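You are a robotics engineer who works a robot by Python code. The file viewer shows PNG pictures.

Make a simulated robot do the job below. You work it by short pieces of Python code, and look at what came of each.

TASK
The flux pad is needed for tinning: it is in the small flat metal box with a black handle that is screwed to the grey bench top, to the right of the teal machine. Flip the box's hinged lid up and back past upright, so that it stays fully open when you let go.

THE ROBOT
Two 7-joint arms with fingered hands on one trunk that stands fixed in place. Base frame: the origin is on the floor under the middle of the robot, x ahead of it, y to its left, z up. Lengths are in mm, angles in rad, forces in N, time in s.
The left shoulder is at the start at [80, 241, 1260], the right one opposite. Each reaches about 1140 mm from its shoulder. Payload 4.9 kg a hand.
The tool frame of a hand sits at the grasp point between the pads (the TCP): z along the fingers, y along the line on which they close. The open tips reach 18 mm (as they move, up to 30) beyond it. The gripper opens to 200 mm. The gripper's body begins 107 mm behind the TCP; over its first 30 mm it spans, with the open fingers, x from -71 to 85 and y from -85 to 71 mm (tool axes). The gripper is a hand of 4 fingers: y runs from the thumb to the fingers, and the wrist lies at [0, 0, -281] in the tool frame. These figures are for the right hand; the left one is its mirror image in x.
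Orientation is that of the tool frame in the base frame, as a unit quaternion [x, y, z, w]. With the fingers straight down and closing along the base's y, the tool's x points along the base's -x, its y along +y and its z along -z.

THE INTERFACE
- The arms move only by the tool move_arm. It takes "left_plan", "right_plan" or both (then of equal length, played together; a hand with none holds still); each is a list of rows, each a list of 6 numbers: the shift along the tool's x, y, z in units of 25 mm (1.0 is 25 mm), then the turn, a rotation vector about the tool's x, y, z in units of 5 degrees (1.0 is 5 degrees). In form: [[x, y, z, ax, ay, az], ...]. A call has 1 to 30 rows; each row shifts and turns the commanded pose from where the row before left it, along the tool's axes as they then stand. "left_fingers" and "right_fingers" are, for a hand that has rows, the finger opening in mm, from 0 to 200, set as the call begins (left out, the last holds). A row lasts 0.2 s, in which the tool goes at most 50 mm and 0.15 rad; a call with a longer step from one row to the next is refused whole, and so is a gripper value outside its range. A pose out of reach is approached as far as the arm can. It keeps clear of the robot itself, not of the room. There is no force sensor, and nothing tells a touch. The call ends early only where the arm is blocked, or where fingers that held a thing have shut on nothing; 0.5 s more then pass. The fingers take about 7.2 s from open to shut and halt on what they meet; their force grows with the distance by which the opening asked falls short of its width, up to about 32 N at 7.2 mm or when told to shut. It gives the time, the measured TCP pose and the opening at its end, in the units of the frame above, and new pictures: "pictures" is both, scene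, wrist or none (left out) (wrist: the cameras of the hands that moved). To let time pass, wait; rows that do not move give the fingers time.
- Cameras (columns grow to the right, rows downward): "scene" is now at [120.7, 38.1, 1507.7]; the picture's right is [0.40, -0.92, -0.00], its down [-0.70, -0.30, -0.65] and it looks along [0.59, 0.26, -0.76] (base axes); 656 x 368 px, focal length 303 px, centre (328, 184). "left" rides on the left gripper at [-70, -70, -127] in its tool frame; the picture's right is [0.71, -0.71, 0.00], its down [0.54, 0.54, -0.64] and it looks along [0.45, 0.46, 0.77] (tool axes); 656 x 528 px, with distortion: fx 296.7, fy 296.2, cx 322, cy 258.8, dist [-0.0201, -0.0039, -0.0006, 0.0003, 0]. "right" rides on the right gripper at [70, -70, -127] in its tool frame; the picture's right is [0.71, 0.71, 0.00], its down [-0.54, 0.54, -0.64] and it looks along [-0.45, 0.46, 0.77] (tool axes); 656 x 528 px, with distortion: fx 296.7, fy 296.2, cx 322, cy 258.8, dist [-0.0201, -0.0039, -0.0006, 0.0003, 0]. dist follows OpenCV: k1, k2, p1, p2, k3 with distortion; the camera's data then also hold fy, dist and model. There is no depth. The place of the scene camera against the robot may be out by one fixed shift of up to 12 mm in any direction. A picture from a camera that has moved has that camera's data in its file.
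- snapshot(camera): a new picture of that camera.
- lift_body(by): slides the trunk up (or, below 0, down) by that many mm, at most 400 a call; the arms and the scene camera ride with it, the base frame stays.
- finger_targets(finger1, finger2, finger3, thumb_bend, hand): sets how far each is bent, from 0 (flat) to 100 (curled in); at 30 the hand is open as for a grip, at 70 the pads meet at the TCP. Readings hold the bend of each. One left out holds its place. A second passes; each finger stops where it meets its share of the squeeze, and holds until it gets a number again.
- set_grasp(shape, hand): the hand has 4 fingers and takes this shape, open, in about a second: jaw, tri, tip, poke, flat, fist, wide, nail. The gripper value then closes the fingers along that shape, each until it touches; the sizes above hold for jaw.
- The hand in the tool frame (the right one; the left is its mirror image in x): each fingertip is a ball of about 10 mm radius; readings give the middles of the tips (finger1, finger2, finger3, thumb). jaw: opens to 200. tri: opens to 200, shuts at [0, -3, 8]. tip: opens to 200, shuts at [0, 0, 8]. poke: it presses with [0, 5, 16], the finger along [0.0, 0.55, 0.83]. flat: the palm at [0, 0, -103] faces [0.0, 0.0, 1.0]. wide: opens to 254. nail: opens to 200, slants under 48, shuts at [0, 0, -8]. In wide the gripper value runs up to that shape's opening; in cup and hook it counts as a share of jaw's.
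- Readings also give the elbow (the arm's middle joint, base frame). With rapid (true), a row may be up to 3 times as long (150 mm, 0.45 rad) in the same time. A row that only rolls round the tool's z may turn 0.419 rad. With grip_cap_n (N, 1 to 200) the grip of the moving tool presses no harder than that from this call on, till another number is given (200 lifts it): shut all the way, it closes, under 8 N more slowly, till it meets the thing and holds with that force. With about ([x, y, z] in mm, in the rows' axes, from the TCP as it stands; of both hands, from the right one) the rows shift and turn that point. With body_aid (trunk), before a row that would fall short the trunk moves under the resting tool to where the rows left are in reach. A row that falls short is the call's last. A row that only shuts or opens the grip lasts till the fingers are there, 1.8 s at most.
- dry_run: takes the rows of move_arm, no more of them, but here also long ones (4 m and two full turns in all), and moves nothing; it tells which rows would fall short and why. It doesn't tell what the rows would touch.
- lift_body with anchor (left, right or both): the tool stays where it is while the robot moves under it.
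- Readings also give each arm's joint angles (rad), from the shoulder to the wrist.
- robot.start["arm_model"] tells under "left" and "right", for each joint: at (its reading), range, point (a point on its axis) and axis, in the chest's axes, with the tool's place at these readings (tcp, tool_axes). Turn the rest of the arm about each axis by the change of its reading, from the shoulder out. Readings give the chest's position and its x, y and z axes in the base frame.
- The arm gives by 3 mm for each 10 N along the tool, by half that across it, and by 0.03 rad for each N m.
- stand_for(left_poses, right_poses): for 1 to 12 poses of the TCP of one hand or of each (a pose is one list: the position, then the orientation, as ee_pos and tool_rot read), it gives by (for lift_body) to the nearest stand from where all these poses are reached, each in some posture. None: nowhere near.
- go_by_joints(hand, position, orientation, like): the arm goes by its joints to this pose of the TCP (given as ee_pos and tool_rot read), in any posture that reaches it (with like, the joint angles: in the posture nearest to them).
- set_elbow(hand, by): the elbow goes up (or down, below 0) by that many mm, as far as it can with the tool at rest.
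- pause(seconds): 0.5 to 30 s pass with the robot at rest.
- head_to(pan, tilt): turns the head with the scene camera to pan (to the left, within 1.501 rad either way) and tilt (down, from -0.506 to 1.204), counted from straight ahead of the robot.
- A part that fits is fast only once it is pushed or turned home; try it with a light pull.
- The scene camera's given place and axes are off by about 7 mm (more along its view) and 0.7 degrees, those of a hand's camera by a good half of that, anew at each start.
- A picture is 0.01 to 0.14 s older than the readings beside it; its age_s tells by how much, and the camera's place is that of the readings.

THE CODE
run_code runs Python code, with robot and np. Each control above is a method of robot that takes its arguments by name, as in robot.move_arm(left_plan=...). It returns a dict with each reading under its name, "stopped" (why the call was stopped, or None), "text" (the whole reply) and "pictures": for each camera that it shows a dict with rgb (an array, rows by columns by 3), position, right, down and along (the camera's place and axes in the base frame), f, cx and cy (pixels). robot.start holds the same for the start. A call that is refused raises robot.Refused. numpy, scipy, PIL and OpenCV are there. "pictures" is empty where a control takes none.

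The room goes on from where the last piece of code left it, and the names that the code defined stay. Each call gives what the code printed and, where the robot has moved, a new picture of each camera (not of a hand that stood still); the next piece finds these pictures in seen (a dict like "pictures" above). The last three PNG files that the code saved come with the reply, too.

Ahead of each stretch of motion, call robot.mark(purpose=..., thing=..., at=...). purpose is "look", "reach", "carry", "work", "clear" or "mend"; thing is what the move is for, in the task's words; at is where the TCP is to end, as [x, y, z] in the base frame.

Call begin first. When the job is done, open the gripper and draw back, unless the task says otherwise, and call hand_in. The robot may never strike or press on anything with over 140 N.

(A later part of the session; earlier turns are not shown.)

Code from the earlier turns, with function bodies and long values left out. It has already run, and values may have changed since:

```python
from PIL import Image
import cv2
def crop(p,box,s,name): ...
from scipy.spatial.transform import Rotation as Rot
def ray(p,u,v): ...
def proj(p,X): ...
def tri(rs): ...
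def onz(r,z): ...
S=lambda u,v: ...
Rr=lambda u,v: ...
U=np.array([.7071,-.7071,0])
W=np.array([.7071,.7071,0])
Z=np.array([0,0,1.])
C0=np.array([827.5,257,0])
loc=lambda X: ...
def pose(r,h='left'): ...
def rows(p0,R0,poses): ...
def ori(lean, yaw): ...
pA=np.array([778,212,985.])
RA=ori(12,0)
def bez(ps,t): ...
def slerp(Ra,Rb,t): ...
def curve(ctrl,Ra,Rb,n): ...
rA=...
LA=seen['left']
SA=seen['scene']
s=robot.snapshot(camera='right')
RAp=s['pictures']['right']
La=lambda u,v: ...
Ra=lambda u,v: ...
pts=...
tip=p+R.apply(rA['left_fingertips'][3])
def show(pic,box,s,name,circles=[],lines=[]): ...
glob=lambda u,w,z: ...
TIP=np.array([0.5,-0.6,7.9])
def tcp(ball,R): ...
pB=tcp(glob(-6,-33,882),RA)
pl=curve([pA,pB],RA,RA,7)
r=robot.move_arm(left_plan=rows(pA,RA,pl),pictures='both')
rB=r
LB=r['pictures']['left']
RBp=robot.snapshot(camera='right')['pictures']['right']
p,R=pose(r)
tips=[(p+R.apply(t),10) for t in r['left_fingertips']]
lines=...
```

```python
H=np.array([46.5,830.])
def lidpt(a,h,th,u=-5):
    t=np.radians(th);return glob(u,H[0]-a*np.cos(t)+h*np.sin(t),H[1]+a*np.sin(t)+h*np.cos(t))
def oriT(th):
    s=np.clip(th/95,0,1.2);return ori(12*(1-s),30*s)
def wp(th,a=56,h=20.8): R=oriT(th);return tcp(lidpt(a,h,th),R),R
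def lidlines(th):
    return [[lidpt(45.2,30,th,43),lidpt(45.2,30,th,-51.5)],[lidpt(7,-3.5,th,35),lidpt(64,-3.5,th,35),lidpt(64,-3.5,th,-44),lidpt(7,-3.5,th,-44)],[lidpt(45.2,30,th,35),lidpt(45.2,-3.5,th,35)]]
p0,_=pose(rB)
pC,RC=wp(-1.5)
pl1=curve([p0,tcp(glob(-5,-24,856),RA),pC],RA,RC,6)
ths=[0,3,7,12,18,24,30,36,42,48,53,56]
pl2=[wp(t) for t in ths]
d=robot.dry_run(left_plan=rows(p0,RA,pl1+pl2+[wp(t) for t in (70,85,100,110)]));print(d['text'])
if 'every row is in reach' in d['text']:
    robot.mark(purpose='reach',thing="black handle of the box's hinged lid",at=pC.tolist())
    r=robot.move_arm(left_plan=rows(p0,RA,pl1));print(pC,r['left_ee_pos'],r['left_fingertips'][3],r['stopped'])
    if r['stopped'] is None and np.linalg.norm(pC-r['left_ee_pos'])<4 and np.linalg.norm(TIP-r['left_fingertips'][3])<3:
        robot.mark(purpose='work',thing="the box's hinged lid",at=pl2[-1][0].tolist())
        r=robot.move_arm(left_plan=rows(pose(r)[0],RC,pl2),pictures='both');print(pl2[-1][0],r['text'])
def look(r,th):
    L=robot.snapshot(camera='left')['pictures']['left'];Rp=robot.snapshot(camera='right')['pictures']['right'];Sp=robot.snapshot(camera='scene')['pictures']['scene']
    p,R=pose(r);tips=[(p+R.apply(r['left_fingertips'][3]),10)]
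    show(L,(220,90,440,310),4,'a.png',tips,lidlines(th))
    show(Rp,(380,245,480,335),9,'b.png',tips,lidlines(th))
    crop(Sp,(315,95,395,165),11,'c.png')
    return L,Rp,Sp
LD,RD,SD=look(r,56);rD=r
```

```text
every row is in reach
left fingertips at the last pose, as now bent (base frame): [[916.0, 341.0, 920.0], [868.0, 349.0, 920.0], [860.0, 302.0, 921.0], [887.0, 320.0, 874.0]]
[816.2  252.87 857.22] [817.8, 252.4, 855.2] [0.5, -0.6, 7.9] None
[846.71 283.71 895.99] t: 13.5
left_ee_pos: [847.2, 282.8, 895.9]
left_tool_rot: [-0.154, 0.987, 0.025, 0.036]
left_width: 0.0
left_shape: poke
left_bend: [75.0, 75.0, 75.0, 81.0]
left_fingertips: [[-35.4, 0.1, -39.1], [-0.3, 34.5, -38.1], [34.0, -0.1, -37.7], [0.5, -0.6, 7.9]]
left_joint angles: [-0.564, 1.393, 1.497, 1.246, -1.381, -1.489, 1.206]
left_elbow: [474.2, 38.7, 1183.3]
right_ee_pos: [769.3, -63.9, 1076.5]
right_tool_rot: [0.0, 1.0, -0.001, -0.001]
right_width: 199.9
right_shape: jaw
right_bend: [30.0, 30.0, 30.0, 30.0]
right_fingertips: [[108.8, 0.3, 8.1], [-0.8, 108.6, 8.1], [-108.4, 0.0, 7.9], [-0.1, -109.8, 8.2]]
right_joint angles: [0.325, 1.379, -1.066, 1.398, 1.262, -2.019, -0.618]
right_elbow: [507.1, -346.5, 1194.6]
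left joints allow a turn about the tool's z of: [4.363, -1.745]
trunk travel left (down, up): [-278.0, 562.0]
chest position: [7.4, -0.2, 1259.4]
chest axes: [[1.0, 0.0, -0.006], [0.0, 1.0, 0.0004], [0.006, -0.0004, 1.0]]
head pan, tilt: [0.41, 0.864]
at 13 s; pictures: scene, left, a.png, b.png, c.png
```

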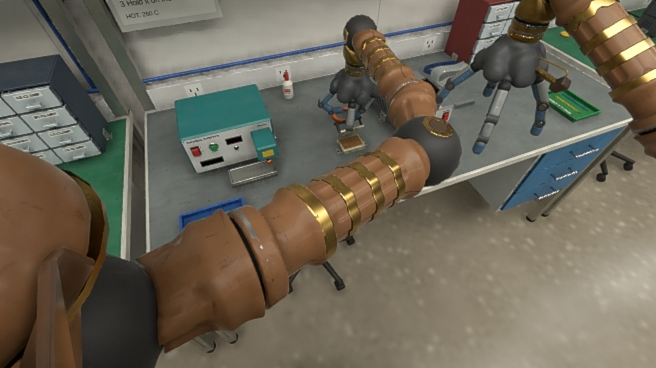

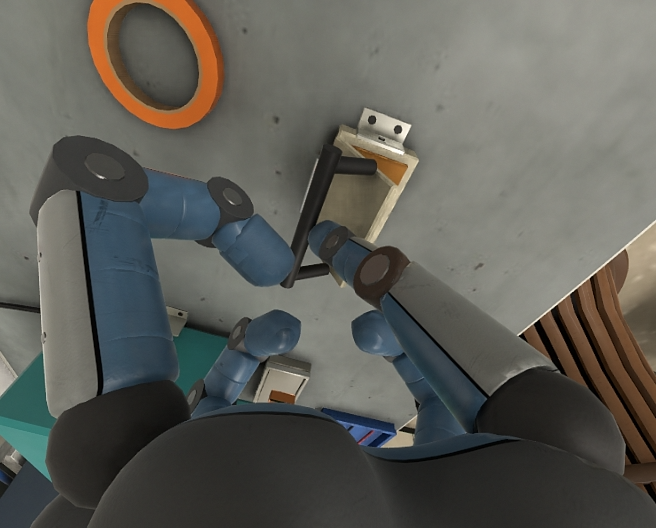

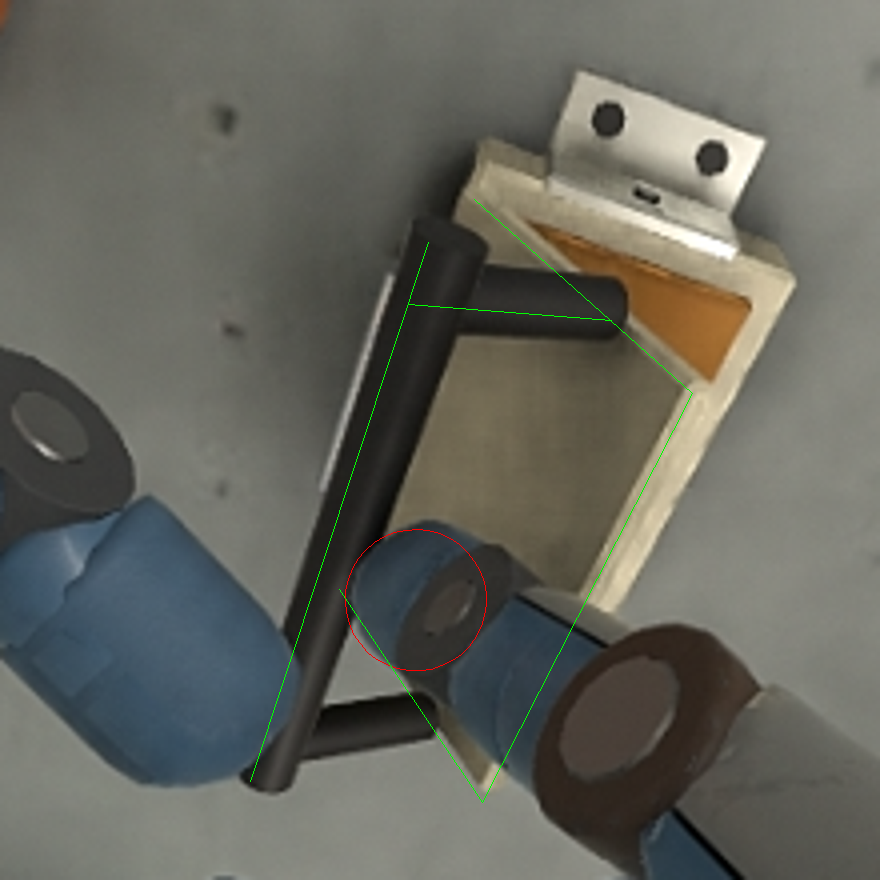

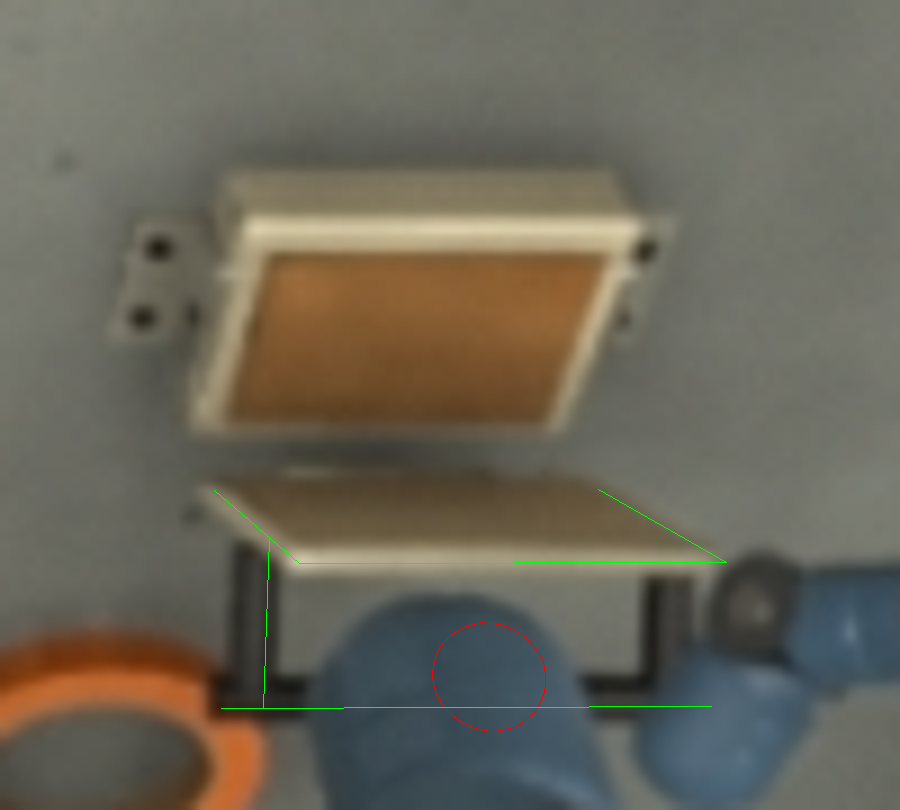

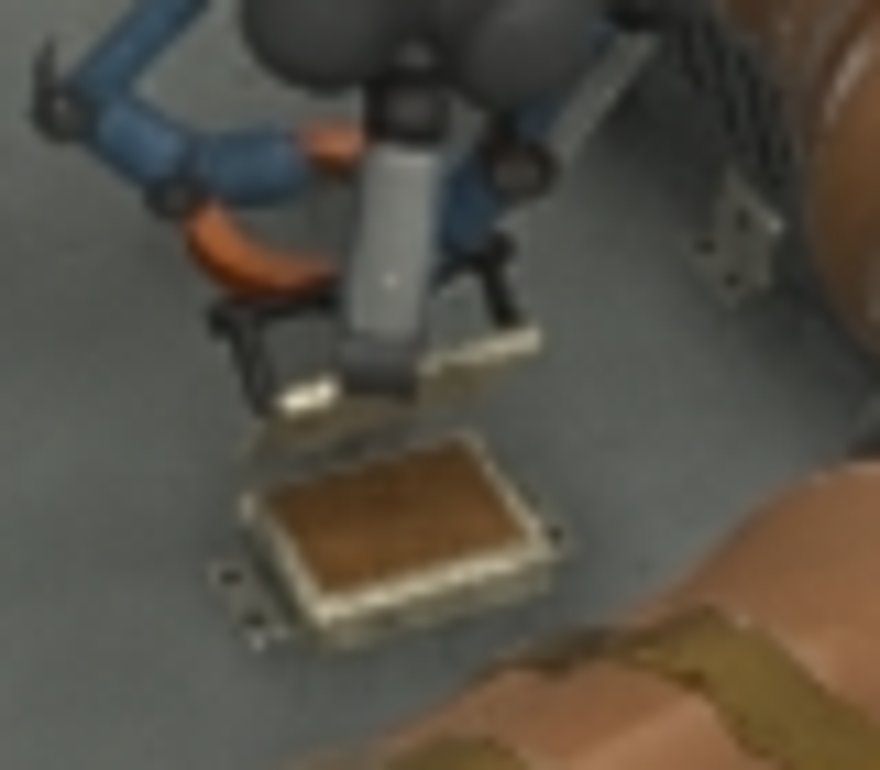

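```python
pl=[wp(t) for t in (59,64,70,76,82,88,93,96,97)]
robot.mark(purpose='work',thing="the box's hinged lid",at=pl[-1][0].tolist())
r=robot.move_arm(left_plan=rows(pose(rD)[0],oriT(56),pl));print(pl[-1][0],r['left_ee_pos'],r['left_fingertips'],r['left_bend'],r['stopped'])
LE,RE,SE=look(r,97);rE=r
```

```text
[876.42 313.64 890.94] [877.4, 314.1, 891.4] [[-35.4, 0.1, -39.1], [-0.3, 34.5, -38.1], [34.0, -0.1, -37.7], [0.5, -0.6, 7.9]] [75.0, 75.0, 75.0, 83.0] None
at 16 s; pictures: scene, left, a.png, b.png, c.png
```

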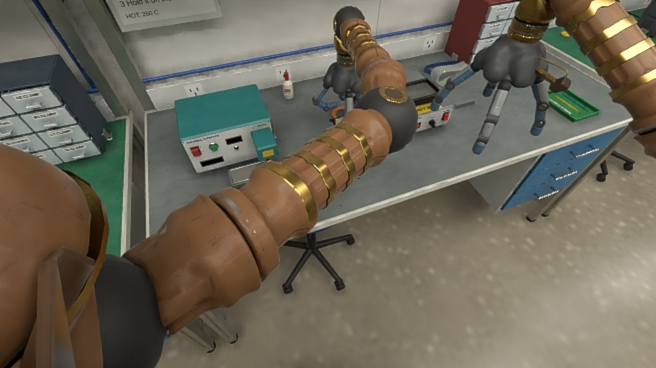

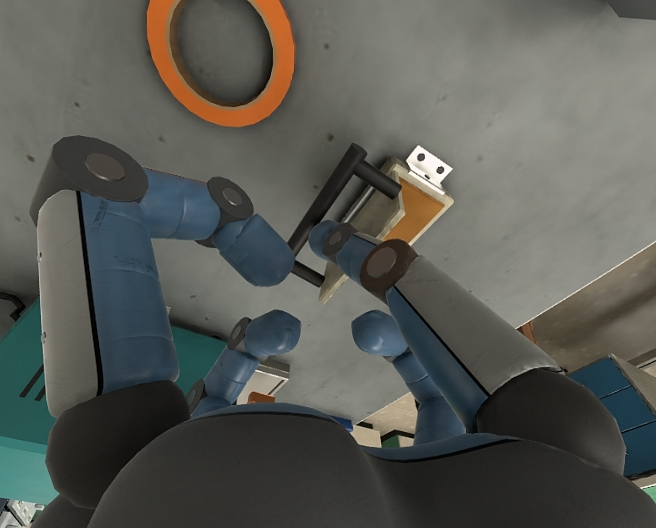

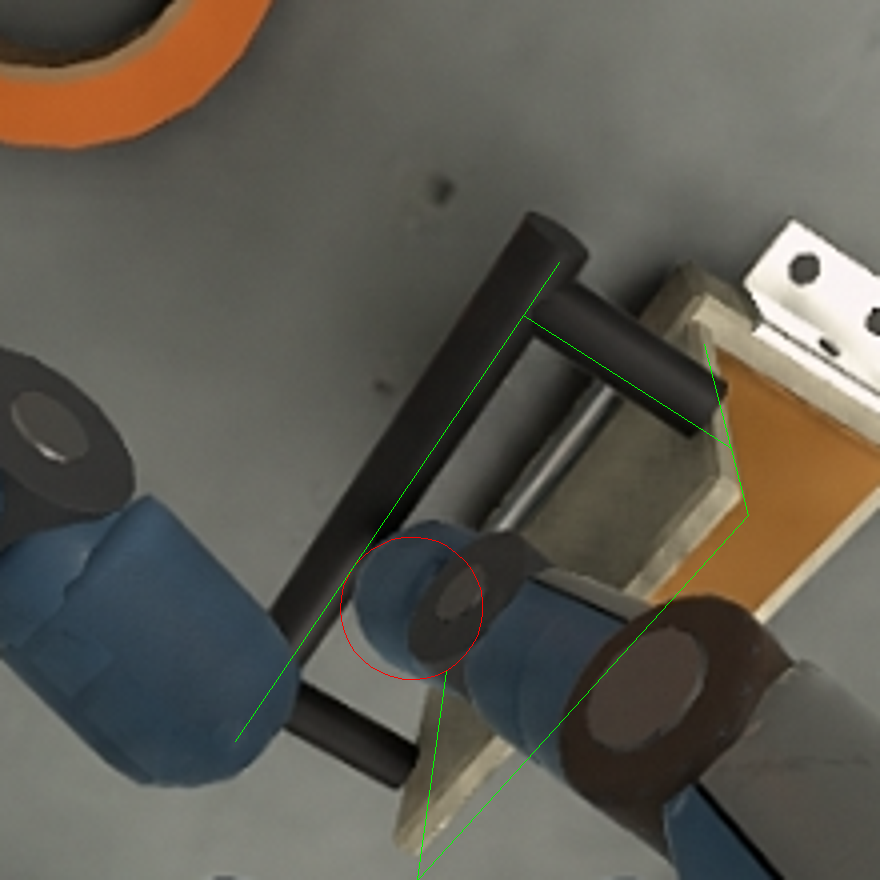

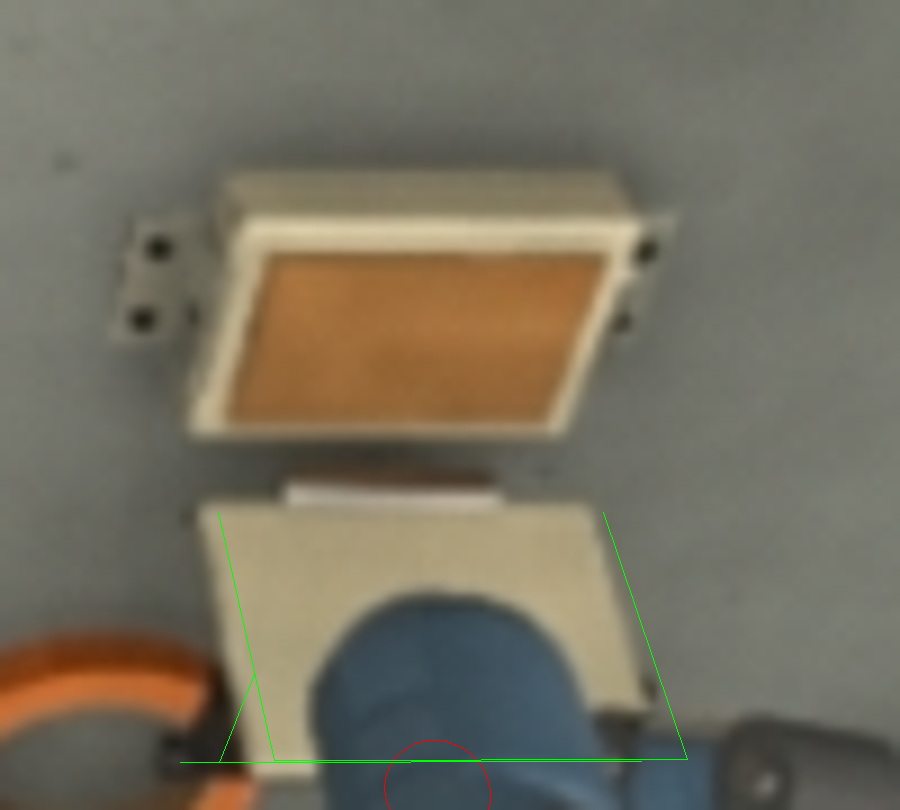

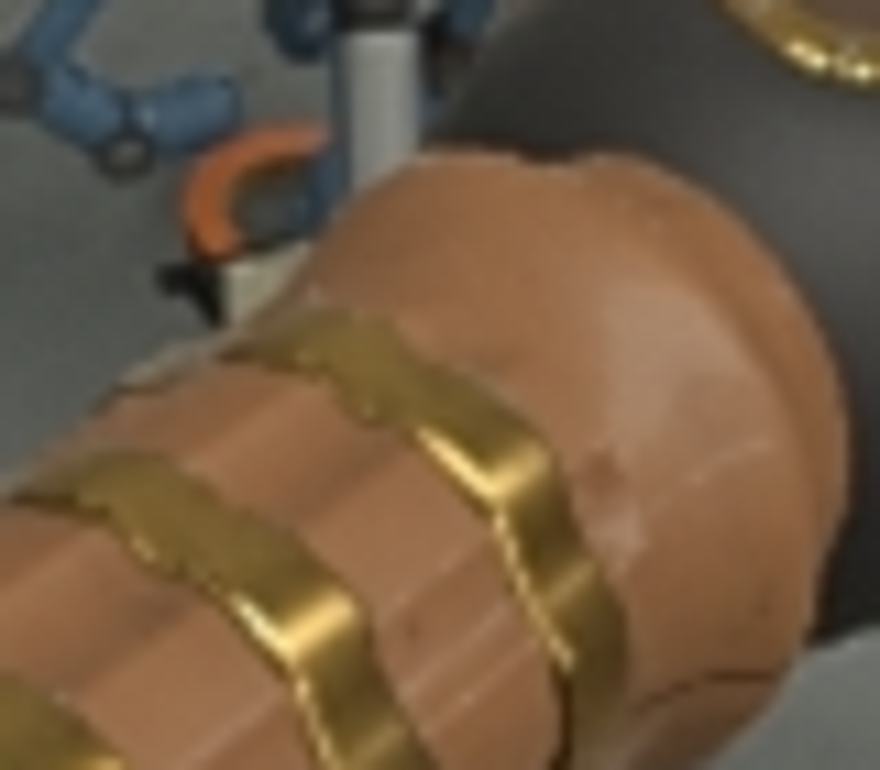

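```python
from scipy.optimize import least_squares
def px(box0,s): return lambda u,v:np.array([box0[0]+u/s-.5,box0[1]+v/s-.5])
a7=px((220,60),7);b5=px((190,60),5);l4=px((220,90),4);r10=px((380,245),10);r9=px((380,245),9)
obs=[]
def add(pic,cam,st,f,d):
    for k,v in d.items(): obs.append((pic,cam,st,k,f(*v)))
add(LA,'L',0,a7,dict(br=(355,255),bl=(426,988),fr=(595,277),fl=(610,852),sb=(352,137),sf=(492,143),kr=(132,405),kl=(185,718),rr=(160,255)))
add(RAp,'R',0,r10,dict(br=(256,505),bl=(820,505),fr=(282,287),fl=(738,287),sb=(158,355),sf=(177,278),kr=(318,555),kl=(562,555)))
add(LB,'L',0,b5,dict(br=(399,353),fr=(645,347),sb=(398,201),sf=(536,208),kr=(180,464),rr=(203,324)))
add(LD,'L',1,l4,dict(br=(451,238),bl=(267,778),fr=(688,392),fl=(480,792),sb=(608,119),sf=(711,158)))
add(RD,'R',1,r9,dict(fr=(290,575),fl=(728,575)))
add(LE,'L',2,l4,dict(br=(558,238),fr=(724,480),fl=(394,842),sb=(804,268)))
add(RE,'R',2,r9,dict(br=(160,752)))
def model(x,k,th):
    hw,hz,u0,yaw,ab,hb,lb,af,hf,lw,ar,lk=x[:12]
    t=np.radians(th)
    if k=='sb': return glob(*x[12:15])
    if k=='sf': return glob(*x[15:18])
    a,h,u={'br':(ab,hb,lb),'bl':(ab,hb,-lb),'fr':(af,hf,lw),'fl':(af,hf,-lw),'rr':(ar,hf,lw),'kr':(0,0,lk),'kl':(0,0,-lk)}[k]
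    w=-a*np.cos(t)+h*np.sin(t);z=a*np.sin(t)+h*np.cos(t)
    return glob(u0+u-yaw*w,hw+w+yaw*u,hz+z)
def corr(pic,c):
    M=np.stack([pic['right'],pic['down'],pic['along']],1);M2=M@Rot.from_rotvec(c[3:]).as_matrix()
    q={k:v for k,v in pic.items()};q['position']=pic['position']+M@c[:3];q['right'],q['down'],q['along']=M2.T;return q
def res(x):
    th=np.r_[0,x[30:]];o=[]
    for pic,cam,st,k,uv in obs:
        o+=list((proj(corr(pic,x[18:24] if cam=='L' else x[24:30]),model(x,k,th[st]))[0]-uv)/.7)
    sg=np.array([2.5]*3+[.005]*3)
    return np.r_[o,x[18:24]/sg,x[24:30]/sg]
x0=np.r_[46.5,830,-4.5,0,45,30,47,64,-3,39.5,7,22,45,23,800,45,3,800,np.zeros(12),55,100]
sol=least_squares(res,x0,x_scale='jac');x=sol.x;print(x[:12],x[12:18],x[18:30],x[30:],np.sqrt(np.mean(sol.fun**2)))
for rr,th in((rD,x[30]),(rE,x[31])):
    p,R=pose(rr);b=loc(p+R.apply(TIP));t=np.radians(th);dw,dz=b[1]-x[0],b[2]-x[1]
    a=-dw*np.cos(t)+dz*np.sin(t);h=dw*np.sin(t)+dz*np.cos(t);print(th,b,'ball in lid frame',a,h,'to bar',np.hypot(a-x[4],h-x[5]),'to lid',h-x[8])
```

```text
[ 47.59 830.37  -0.02  -0.01  45.12  28.4   47.82  64.16  -2.88  39.57   5.11  22.  ] [ 50.12  22.47 802.37  50.2    2.23 803.93] [-0.87 -1.8  -5.75  0.   -0.    0.01 -0.52  0.26  2.05 -0.   -0.    0.  ] [ 56.49 102.7 ] 0.9354940935862203
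56.49254434433833 [ -3.99  32.15 887.97] ball in lid frame 56.55035167439385 18.917619910716557 to bar 14.852361791094628 to lid 21.79441384512516
102.7048970213717 [ -4.66  75.02 883.5 ] ball in lid frame 57.85827381391101 15.070924616095663 to bar 18.437924035353372 to lid 17.947718550504266
at 16 s; pictures: none, as the robot has not moved
```

```python
pl=[wp(t) for t in (99,101,103,104)]
robot.mark(purpose='work',thing="the box's hinged lid",at=pl[-1][0].tolist())
r=robot.move_arm(left_plan=rows(pose(rE)[0],oriT(97),pl));print(pl[-1][0],r['left_ee_pos'],r['left_fingertips'],r['left_bend'],r['stopped'])
LF,RF,SF=look(r,97);rF=r
def mlines(th): return [[model(x,'br',th),model(x,'bl',th)],[model(x,'rr',th),model(x,'fr',th),model(x,'fl',th)],[model(x,'sb',0),model(x,'sf',0)]]
p,R=pose(r)
show(corr(LF,x[18:24]),(240,110,460,330),4,'a.png',[(p+R.apply(TIP),10)],mlines(102.7))
```

```text
[880.9  318.15 887.19] [878.5, 313.7, 889.2] [[-35.4, 0.1, -39.1], [-0.3, 34.5, -38.1], [34.0, -0.1, -37.7], [0.5, 0.6, 7.5]] [75.0, 75.0, 75.0, 80.0] None
at 18 s; pictures: scene, b.png, c.png, a.png
```

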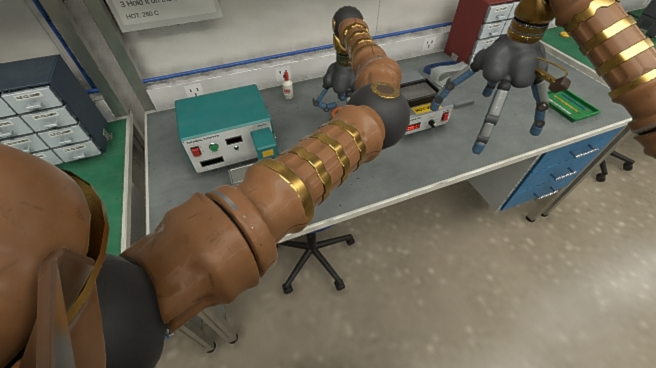

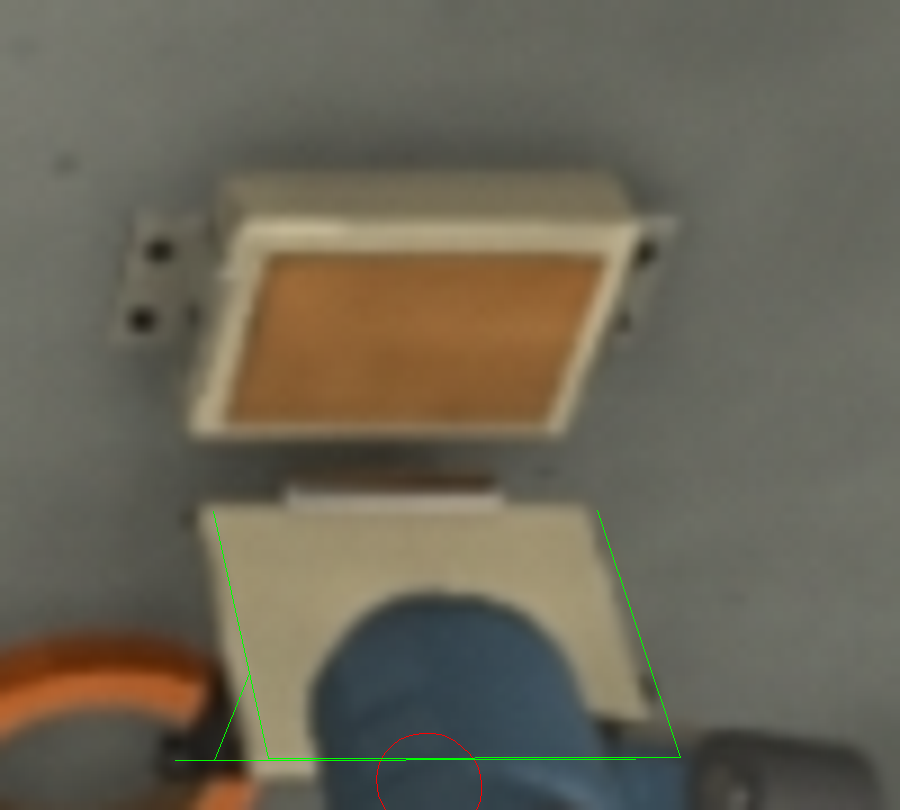

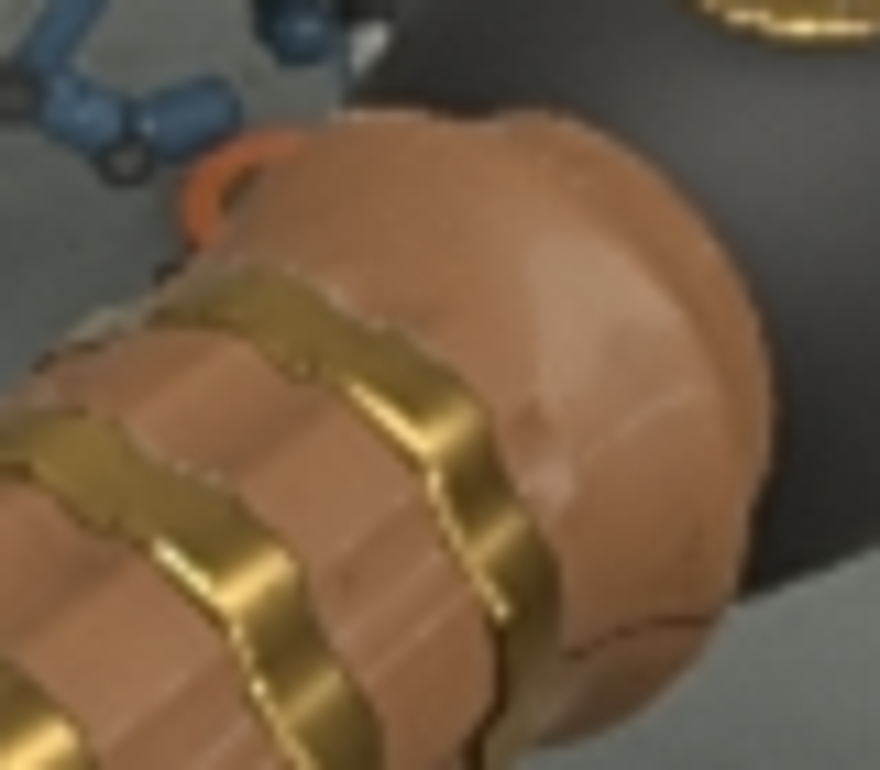

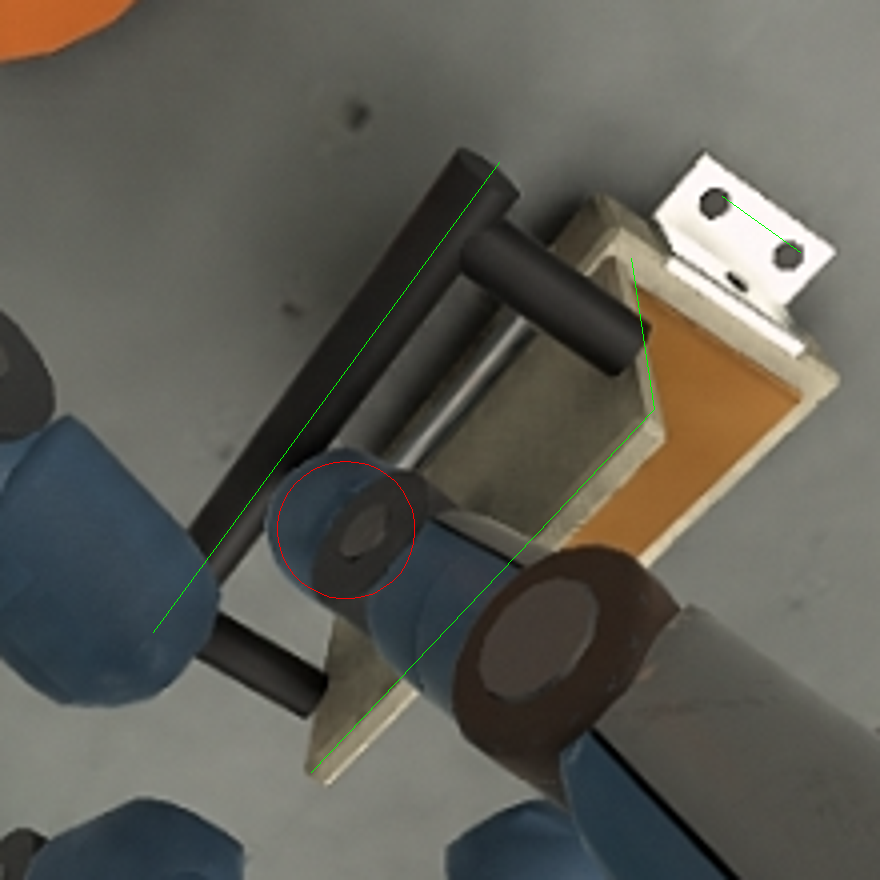

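```python
p0,_=pose(rF);R0=oriT(104)
pG=glob(-20,-15,1045)
robot.mark(purpose='clear',thing="the box's hinged lid",at=pG.tolist())
pl=curve([p0,p0+Z*90-W*2,p0+Z*130-W*5,pG],R0,R0,13)
r=robot.move_arm(left_plan=rows(p0,R0,pl),pictures='both');print(r['text']);rG=r
LG,RG,SG=look(r,102.7)
c=proj(LG,glob(0,45,850))[0].astype(int)
show(corr(LG,x[18:24]),(c[0]-80,c[1]-80,c[0]+80,c[1]+80),6,'a.png',[],mlines(102.7))
crop(RG,(360,245,480,350),8,'b.png')
```

```text
t: 20.6
left_ee_pos: [804.3, 264.6, 1043.7]
left_tool_rot: [-0.281, 0.96, -0.004, -0.008]
left_width: 0.0
left_shape: poke
left_bend: [75.0, 75.0, 75.0, 82.0]
left_fingertips: [[-35.4, 0.1, -39.1], [-0.3, 34.5, -38.1], [34.0, -0.1, -37.7], [-0.3, 0.7, 8.0]]
left_joint angles: [-0.6, 1.569, 1.414, 1.349, -1.531, -1.737, 1.396]
left_elbow: [473.3, 21.1, 1267.7]
right_ee_pos: [769.4, -62.7, 1077.5]
right_tool_rot: [0.0, 1.0, -0.001, -0.001]
right_width: 199.9
right_shape: jaw
right_bend: [30.0, 30.0, 30.0, 30.0]
right_fingertips: [[108.8, 0.3, 8.1], [-0.8, 108.6, 8.1], [-108.4, 0.0, 7.9], [-0.1, -109.8, 8.2]]
right_joint angles: [0.325, 1.377, -1.068, 1.398, 1.26, -2.018, -0.62]
right_elbow: [510.3, -347.6, 1196.0]
left joints allow a turn about the tool's z of: [4.363, -1.571]
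trunk travel left (down, up): [-278.0, 562.0]
chest position: [7.2, -0.0, 1261.7]
chest axes: [[1.0, 0.0, -0.006], [0.0, 1.0, 0.0006], [0.006, -0.0006, 1.0]]
head pan, tilt: [0.41, 0.864]
at 21 s; pictures: scene, left, c.png, a.png, b.png
```

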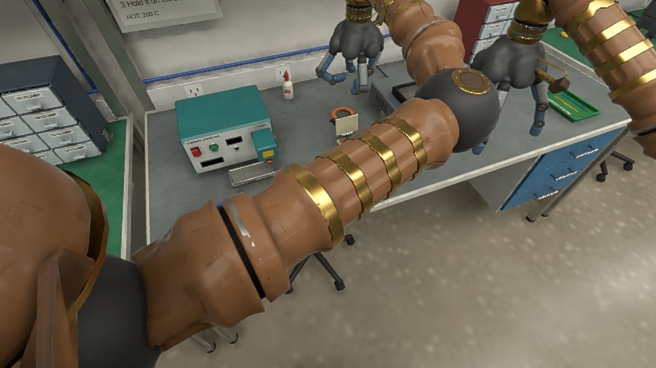

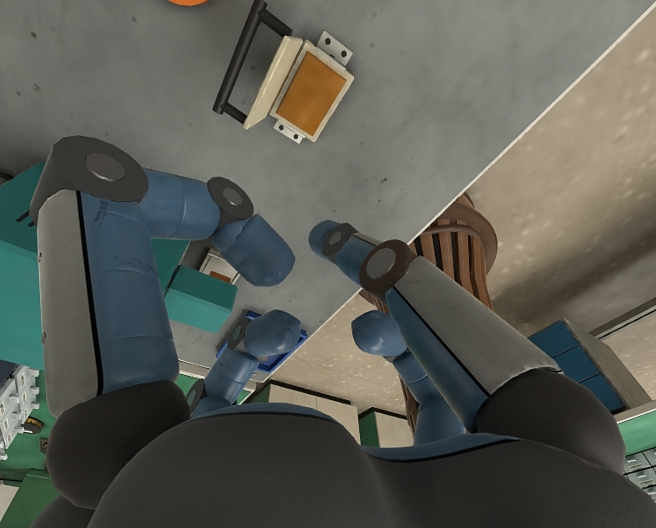

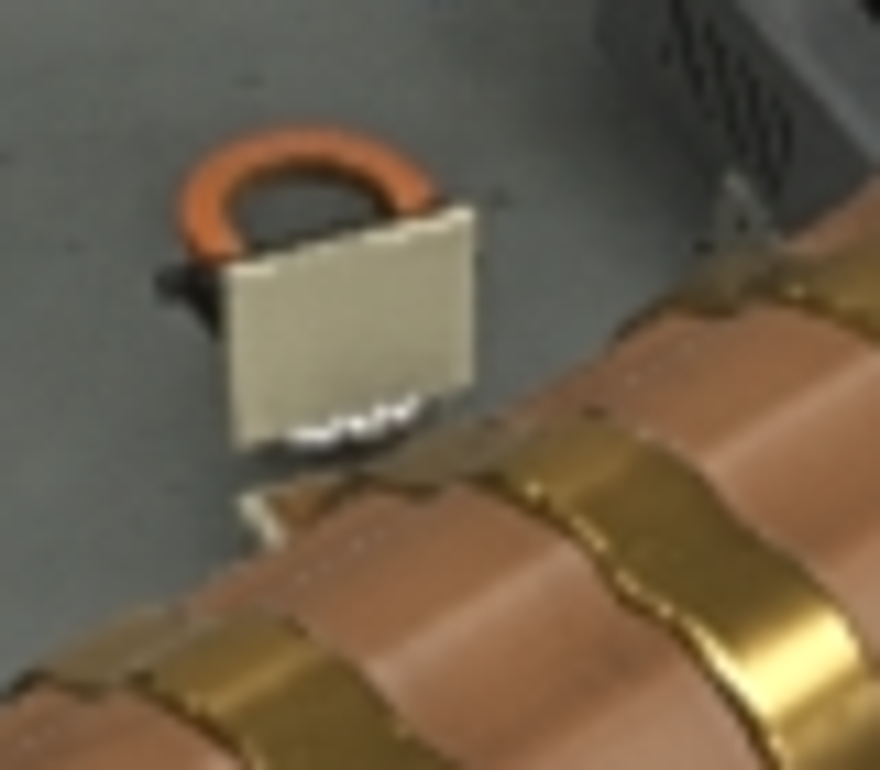

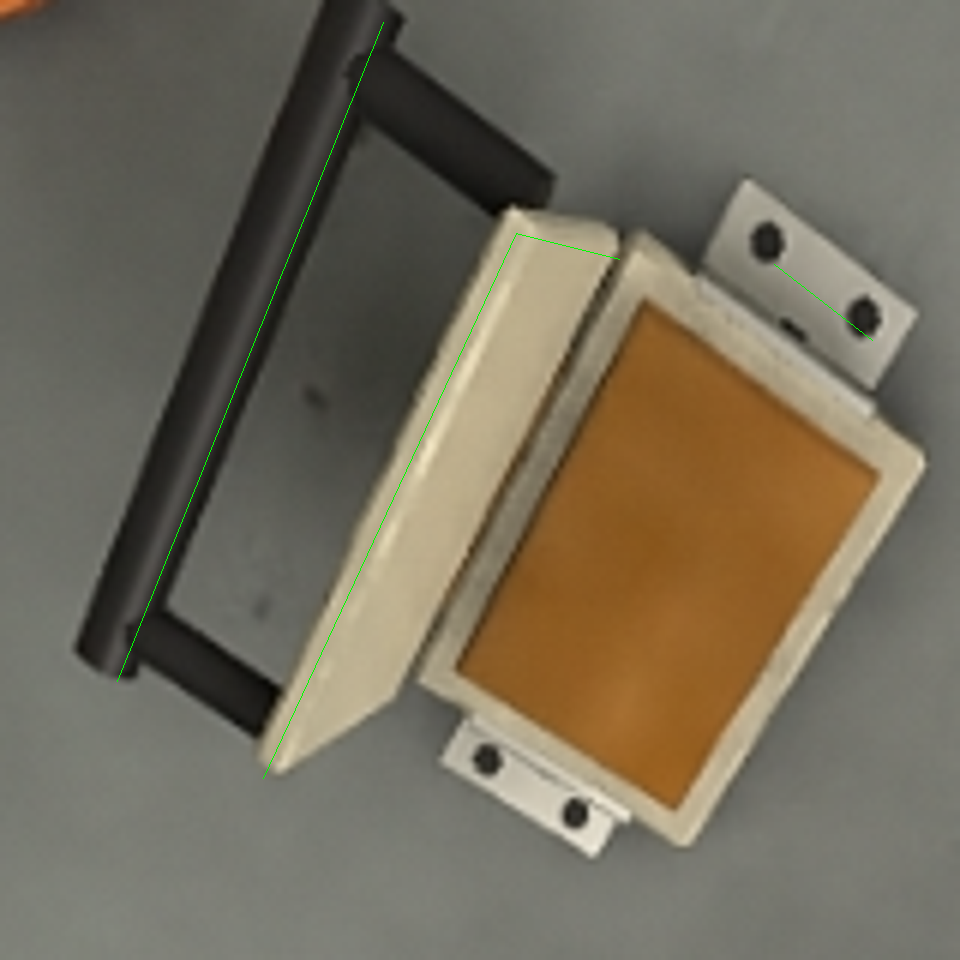

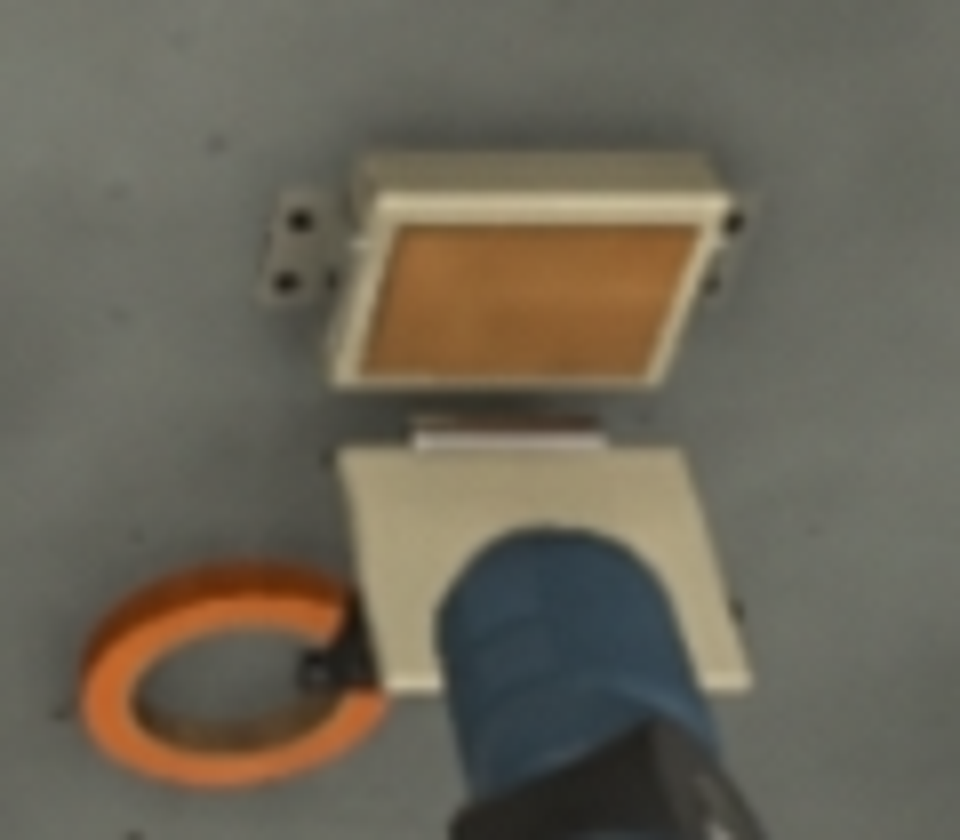

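```python
robot.mark(purpose='clear',thing="the box's hinged lid",at=rG['left_ee_pos'])
r=robot.set_grasp(shape='jaw',hand='left');print(r['t'],r['left_width'],r['stopped'])
Rz=robot.snapshot(camera='right')['pictures']['right']
crop(Rz,(360,245,480,350),8,'b.png')
```

```text
21.5 190.7 None
at 22 s; pictures: scene, left, b.png
```

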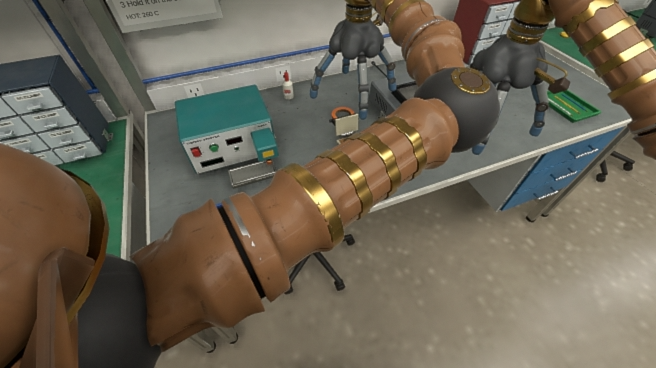

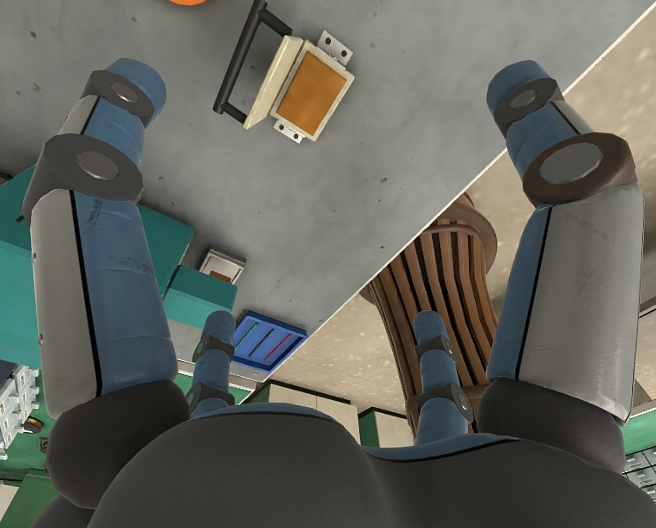

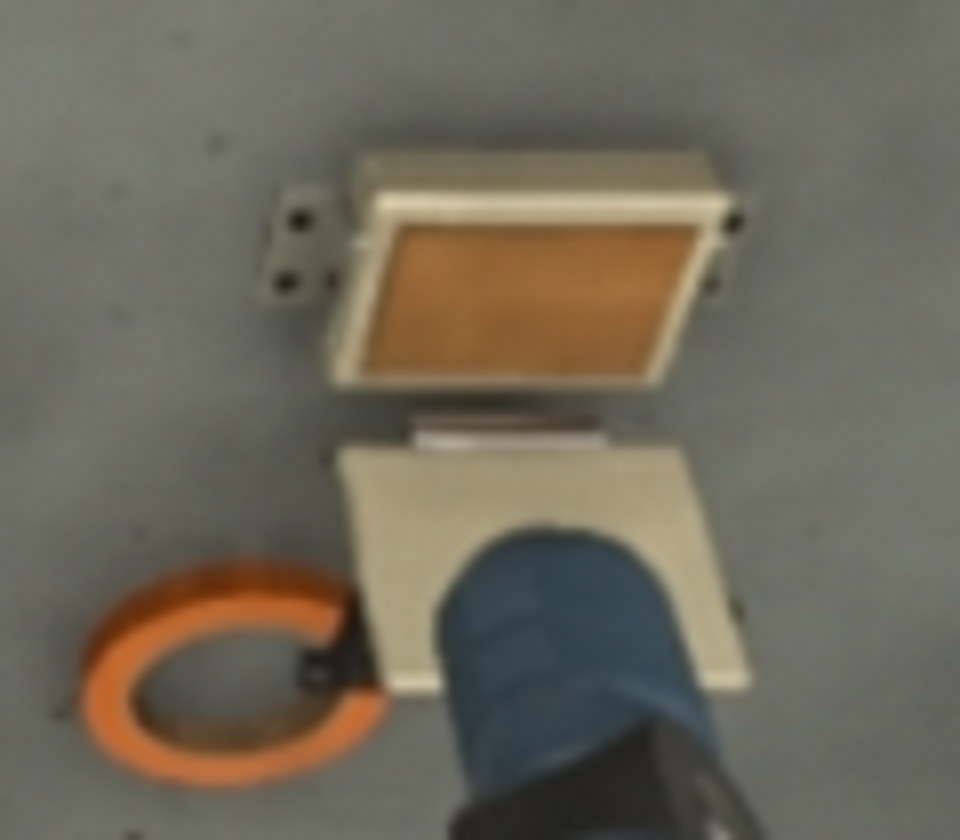

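Request:
hand_in()

```text
Handed in.
```

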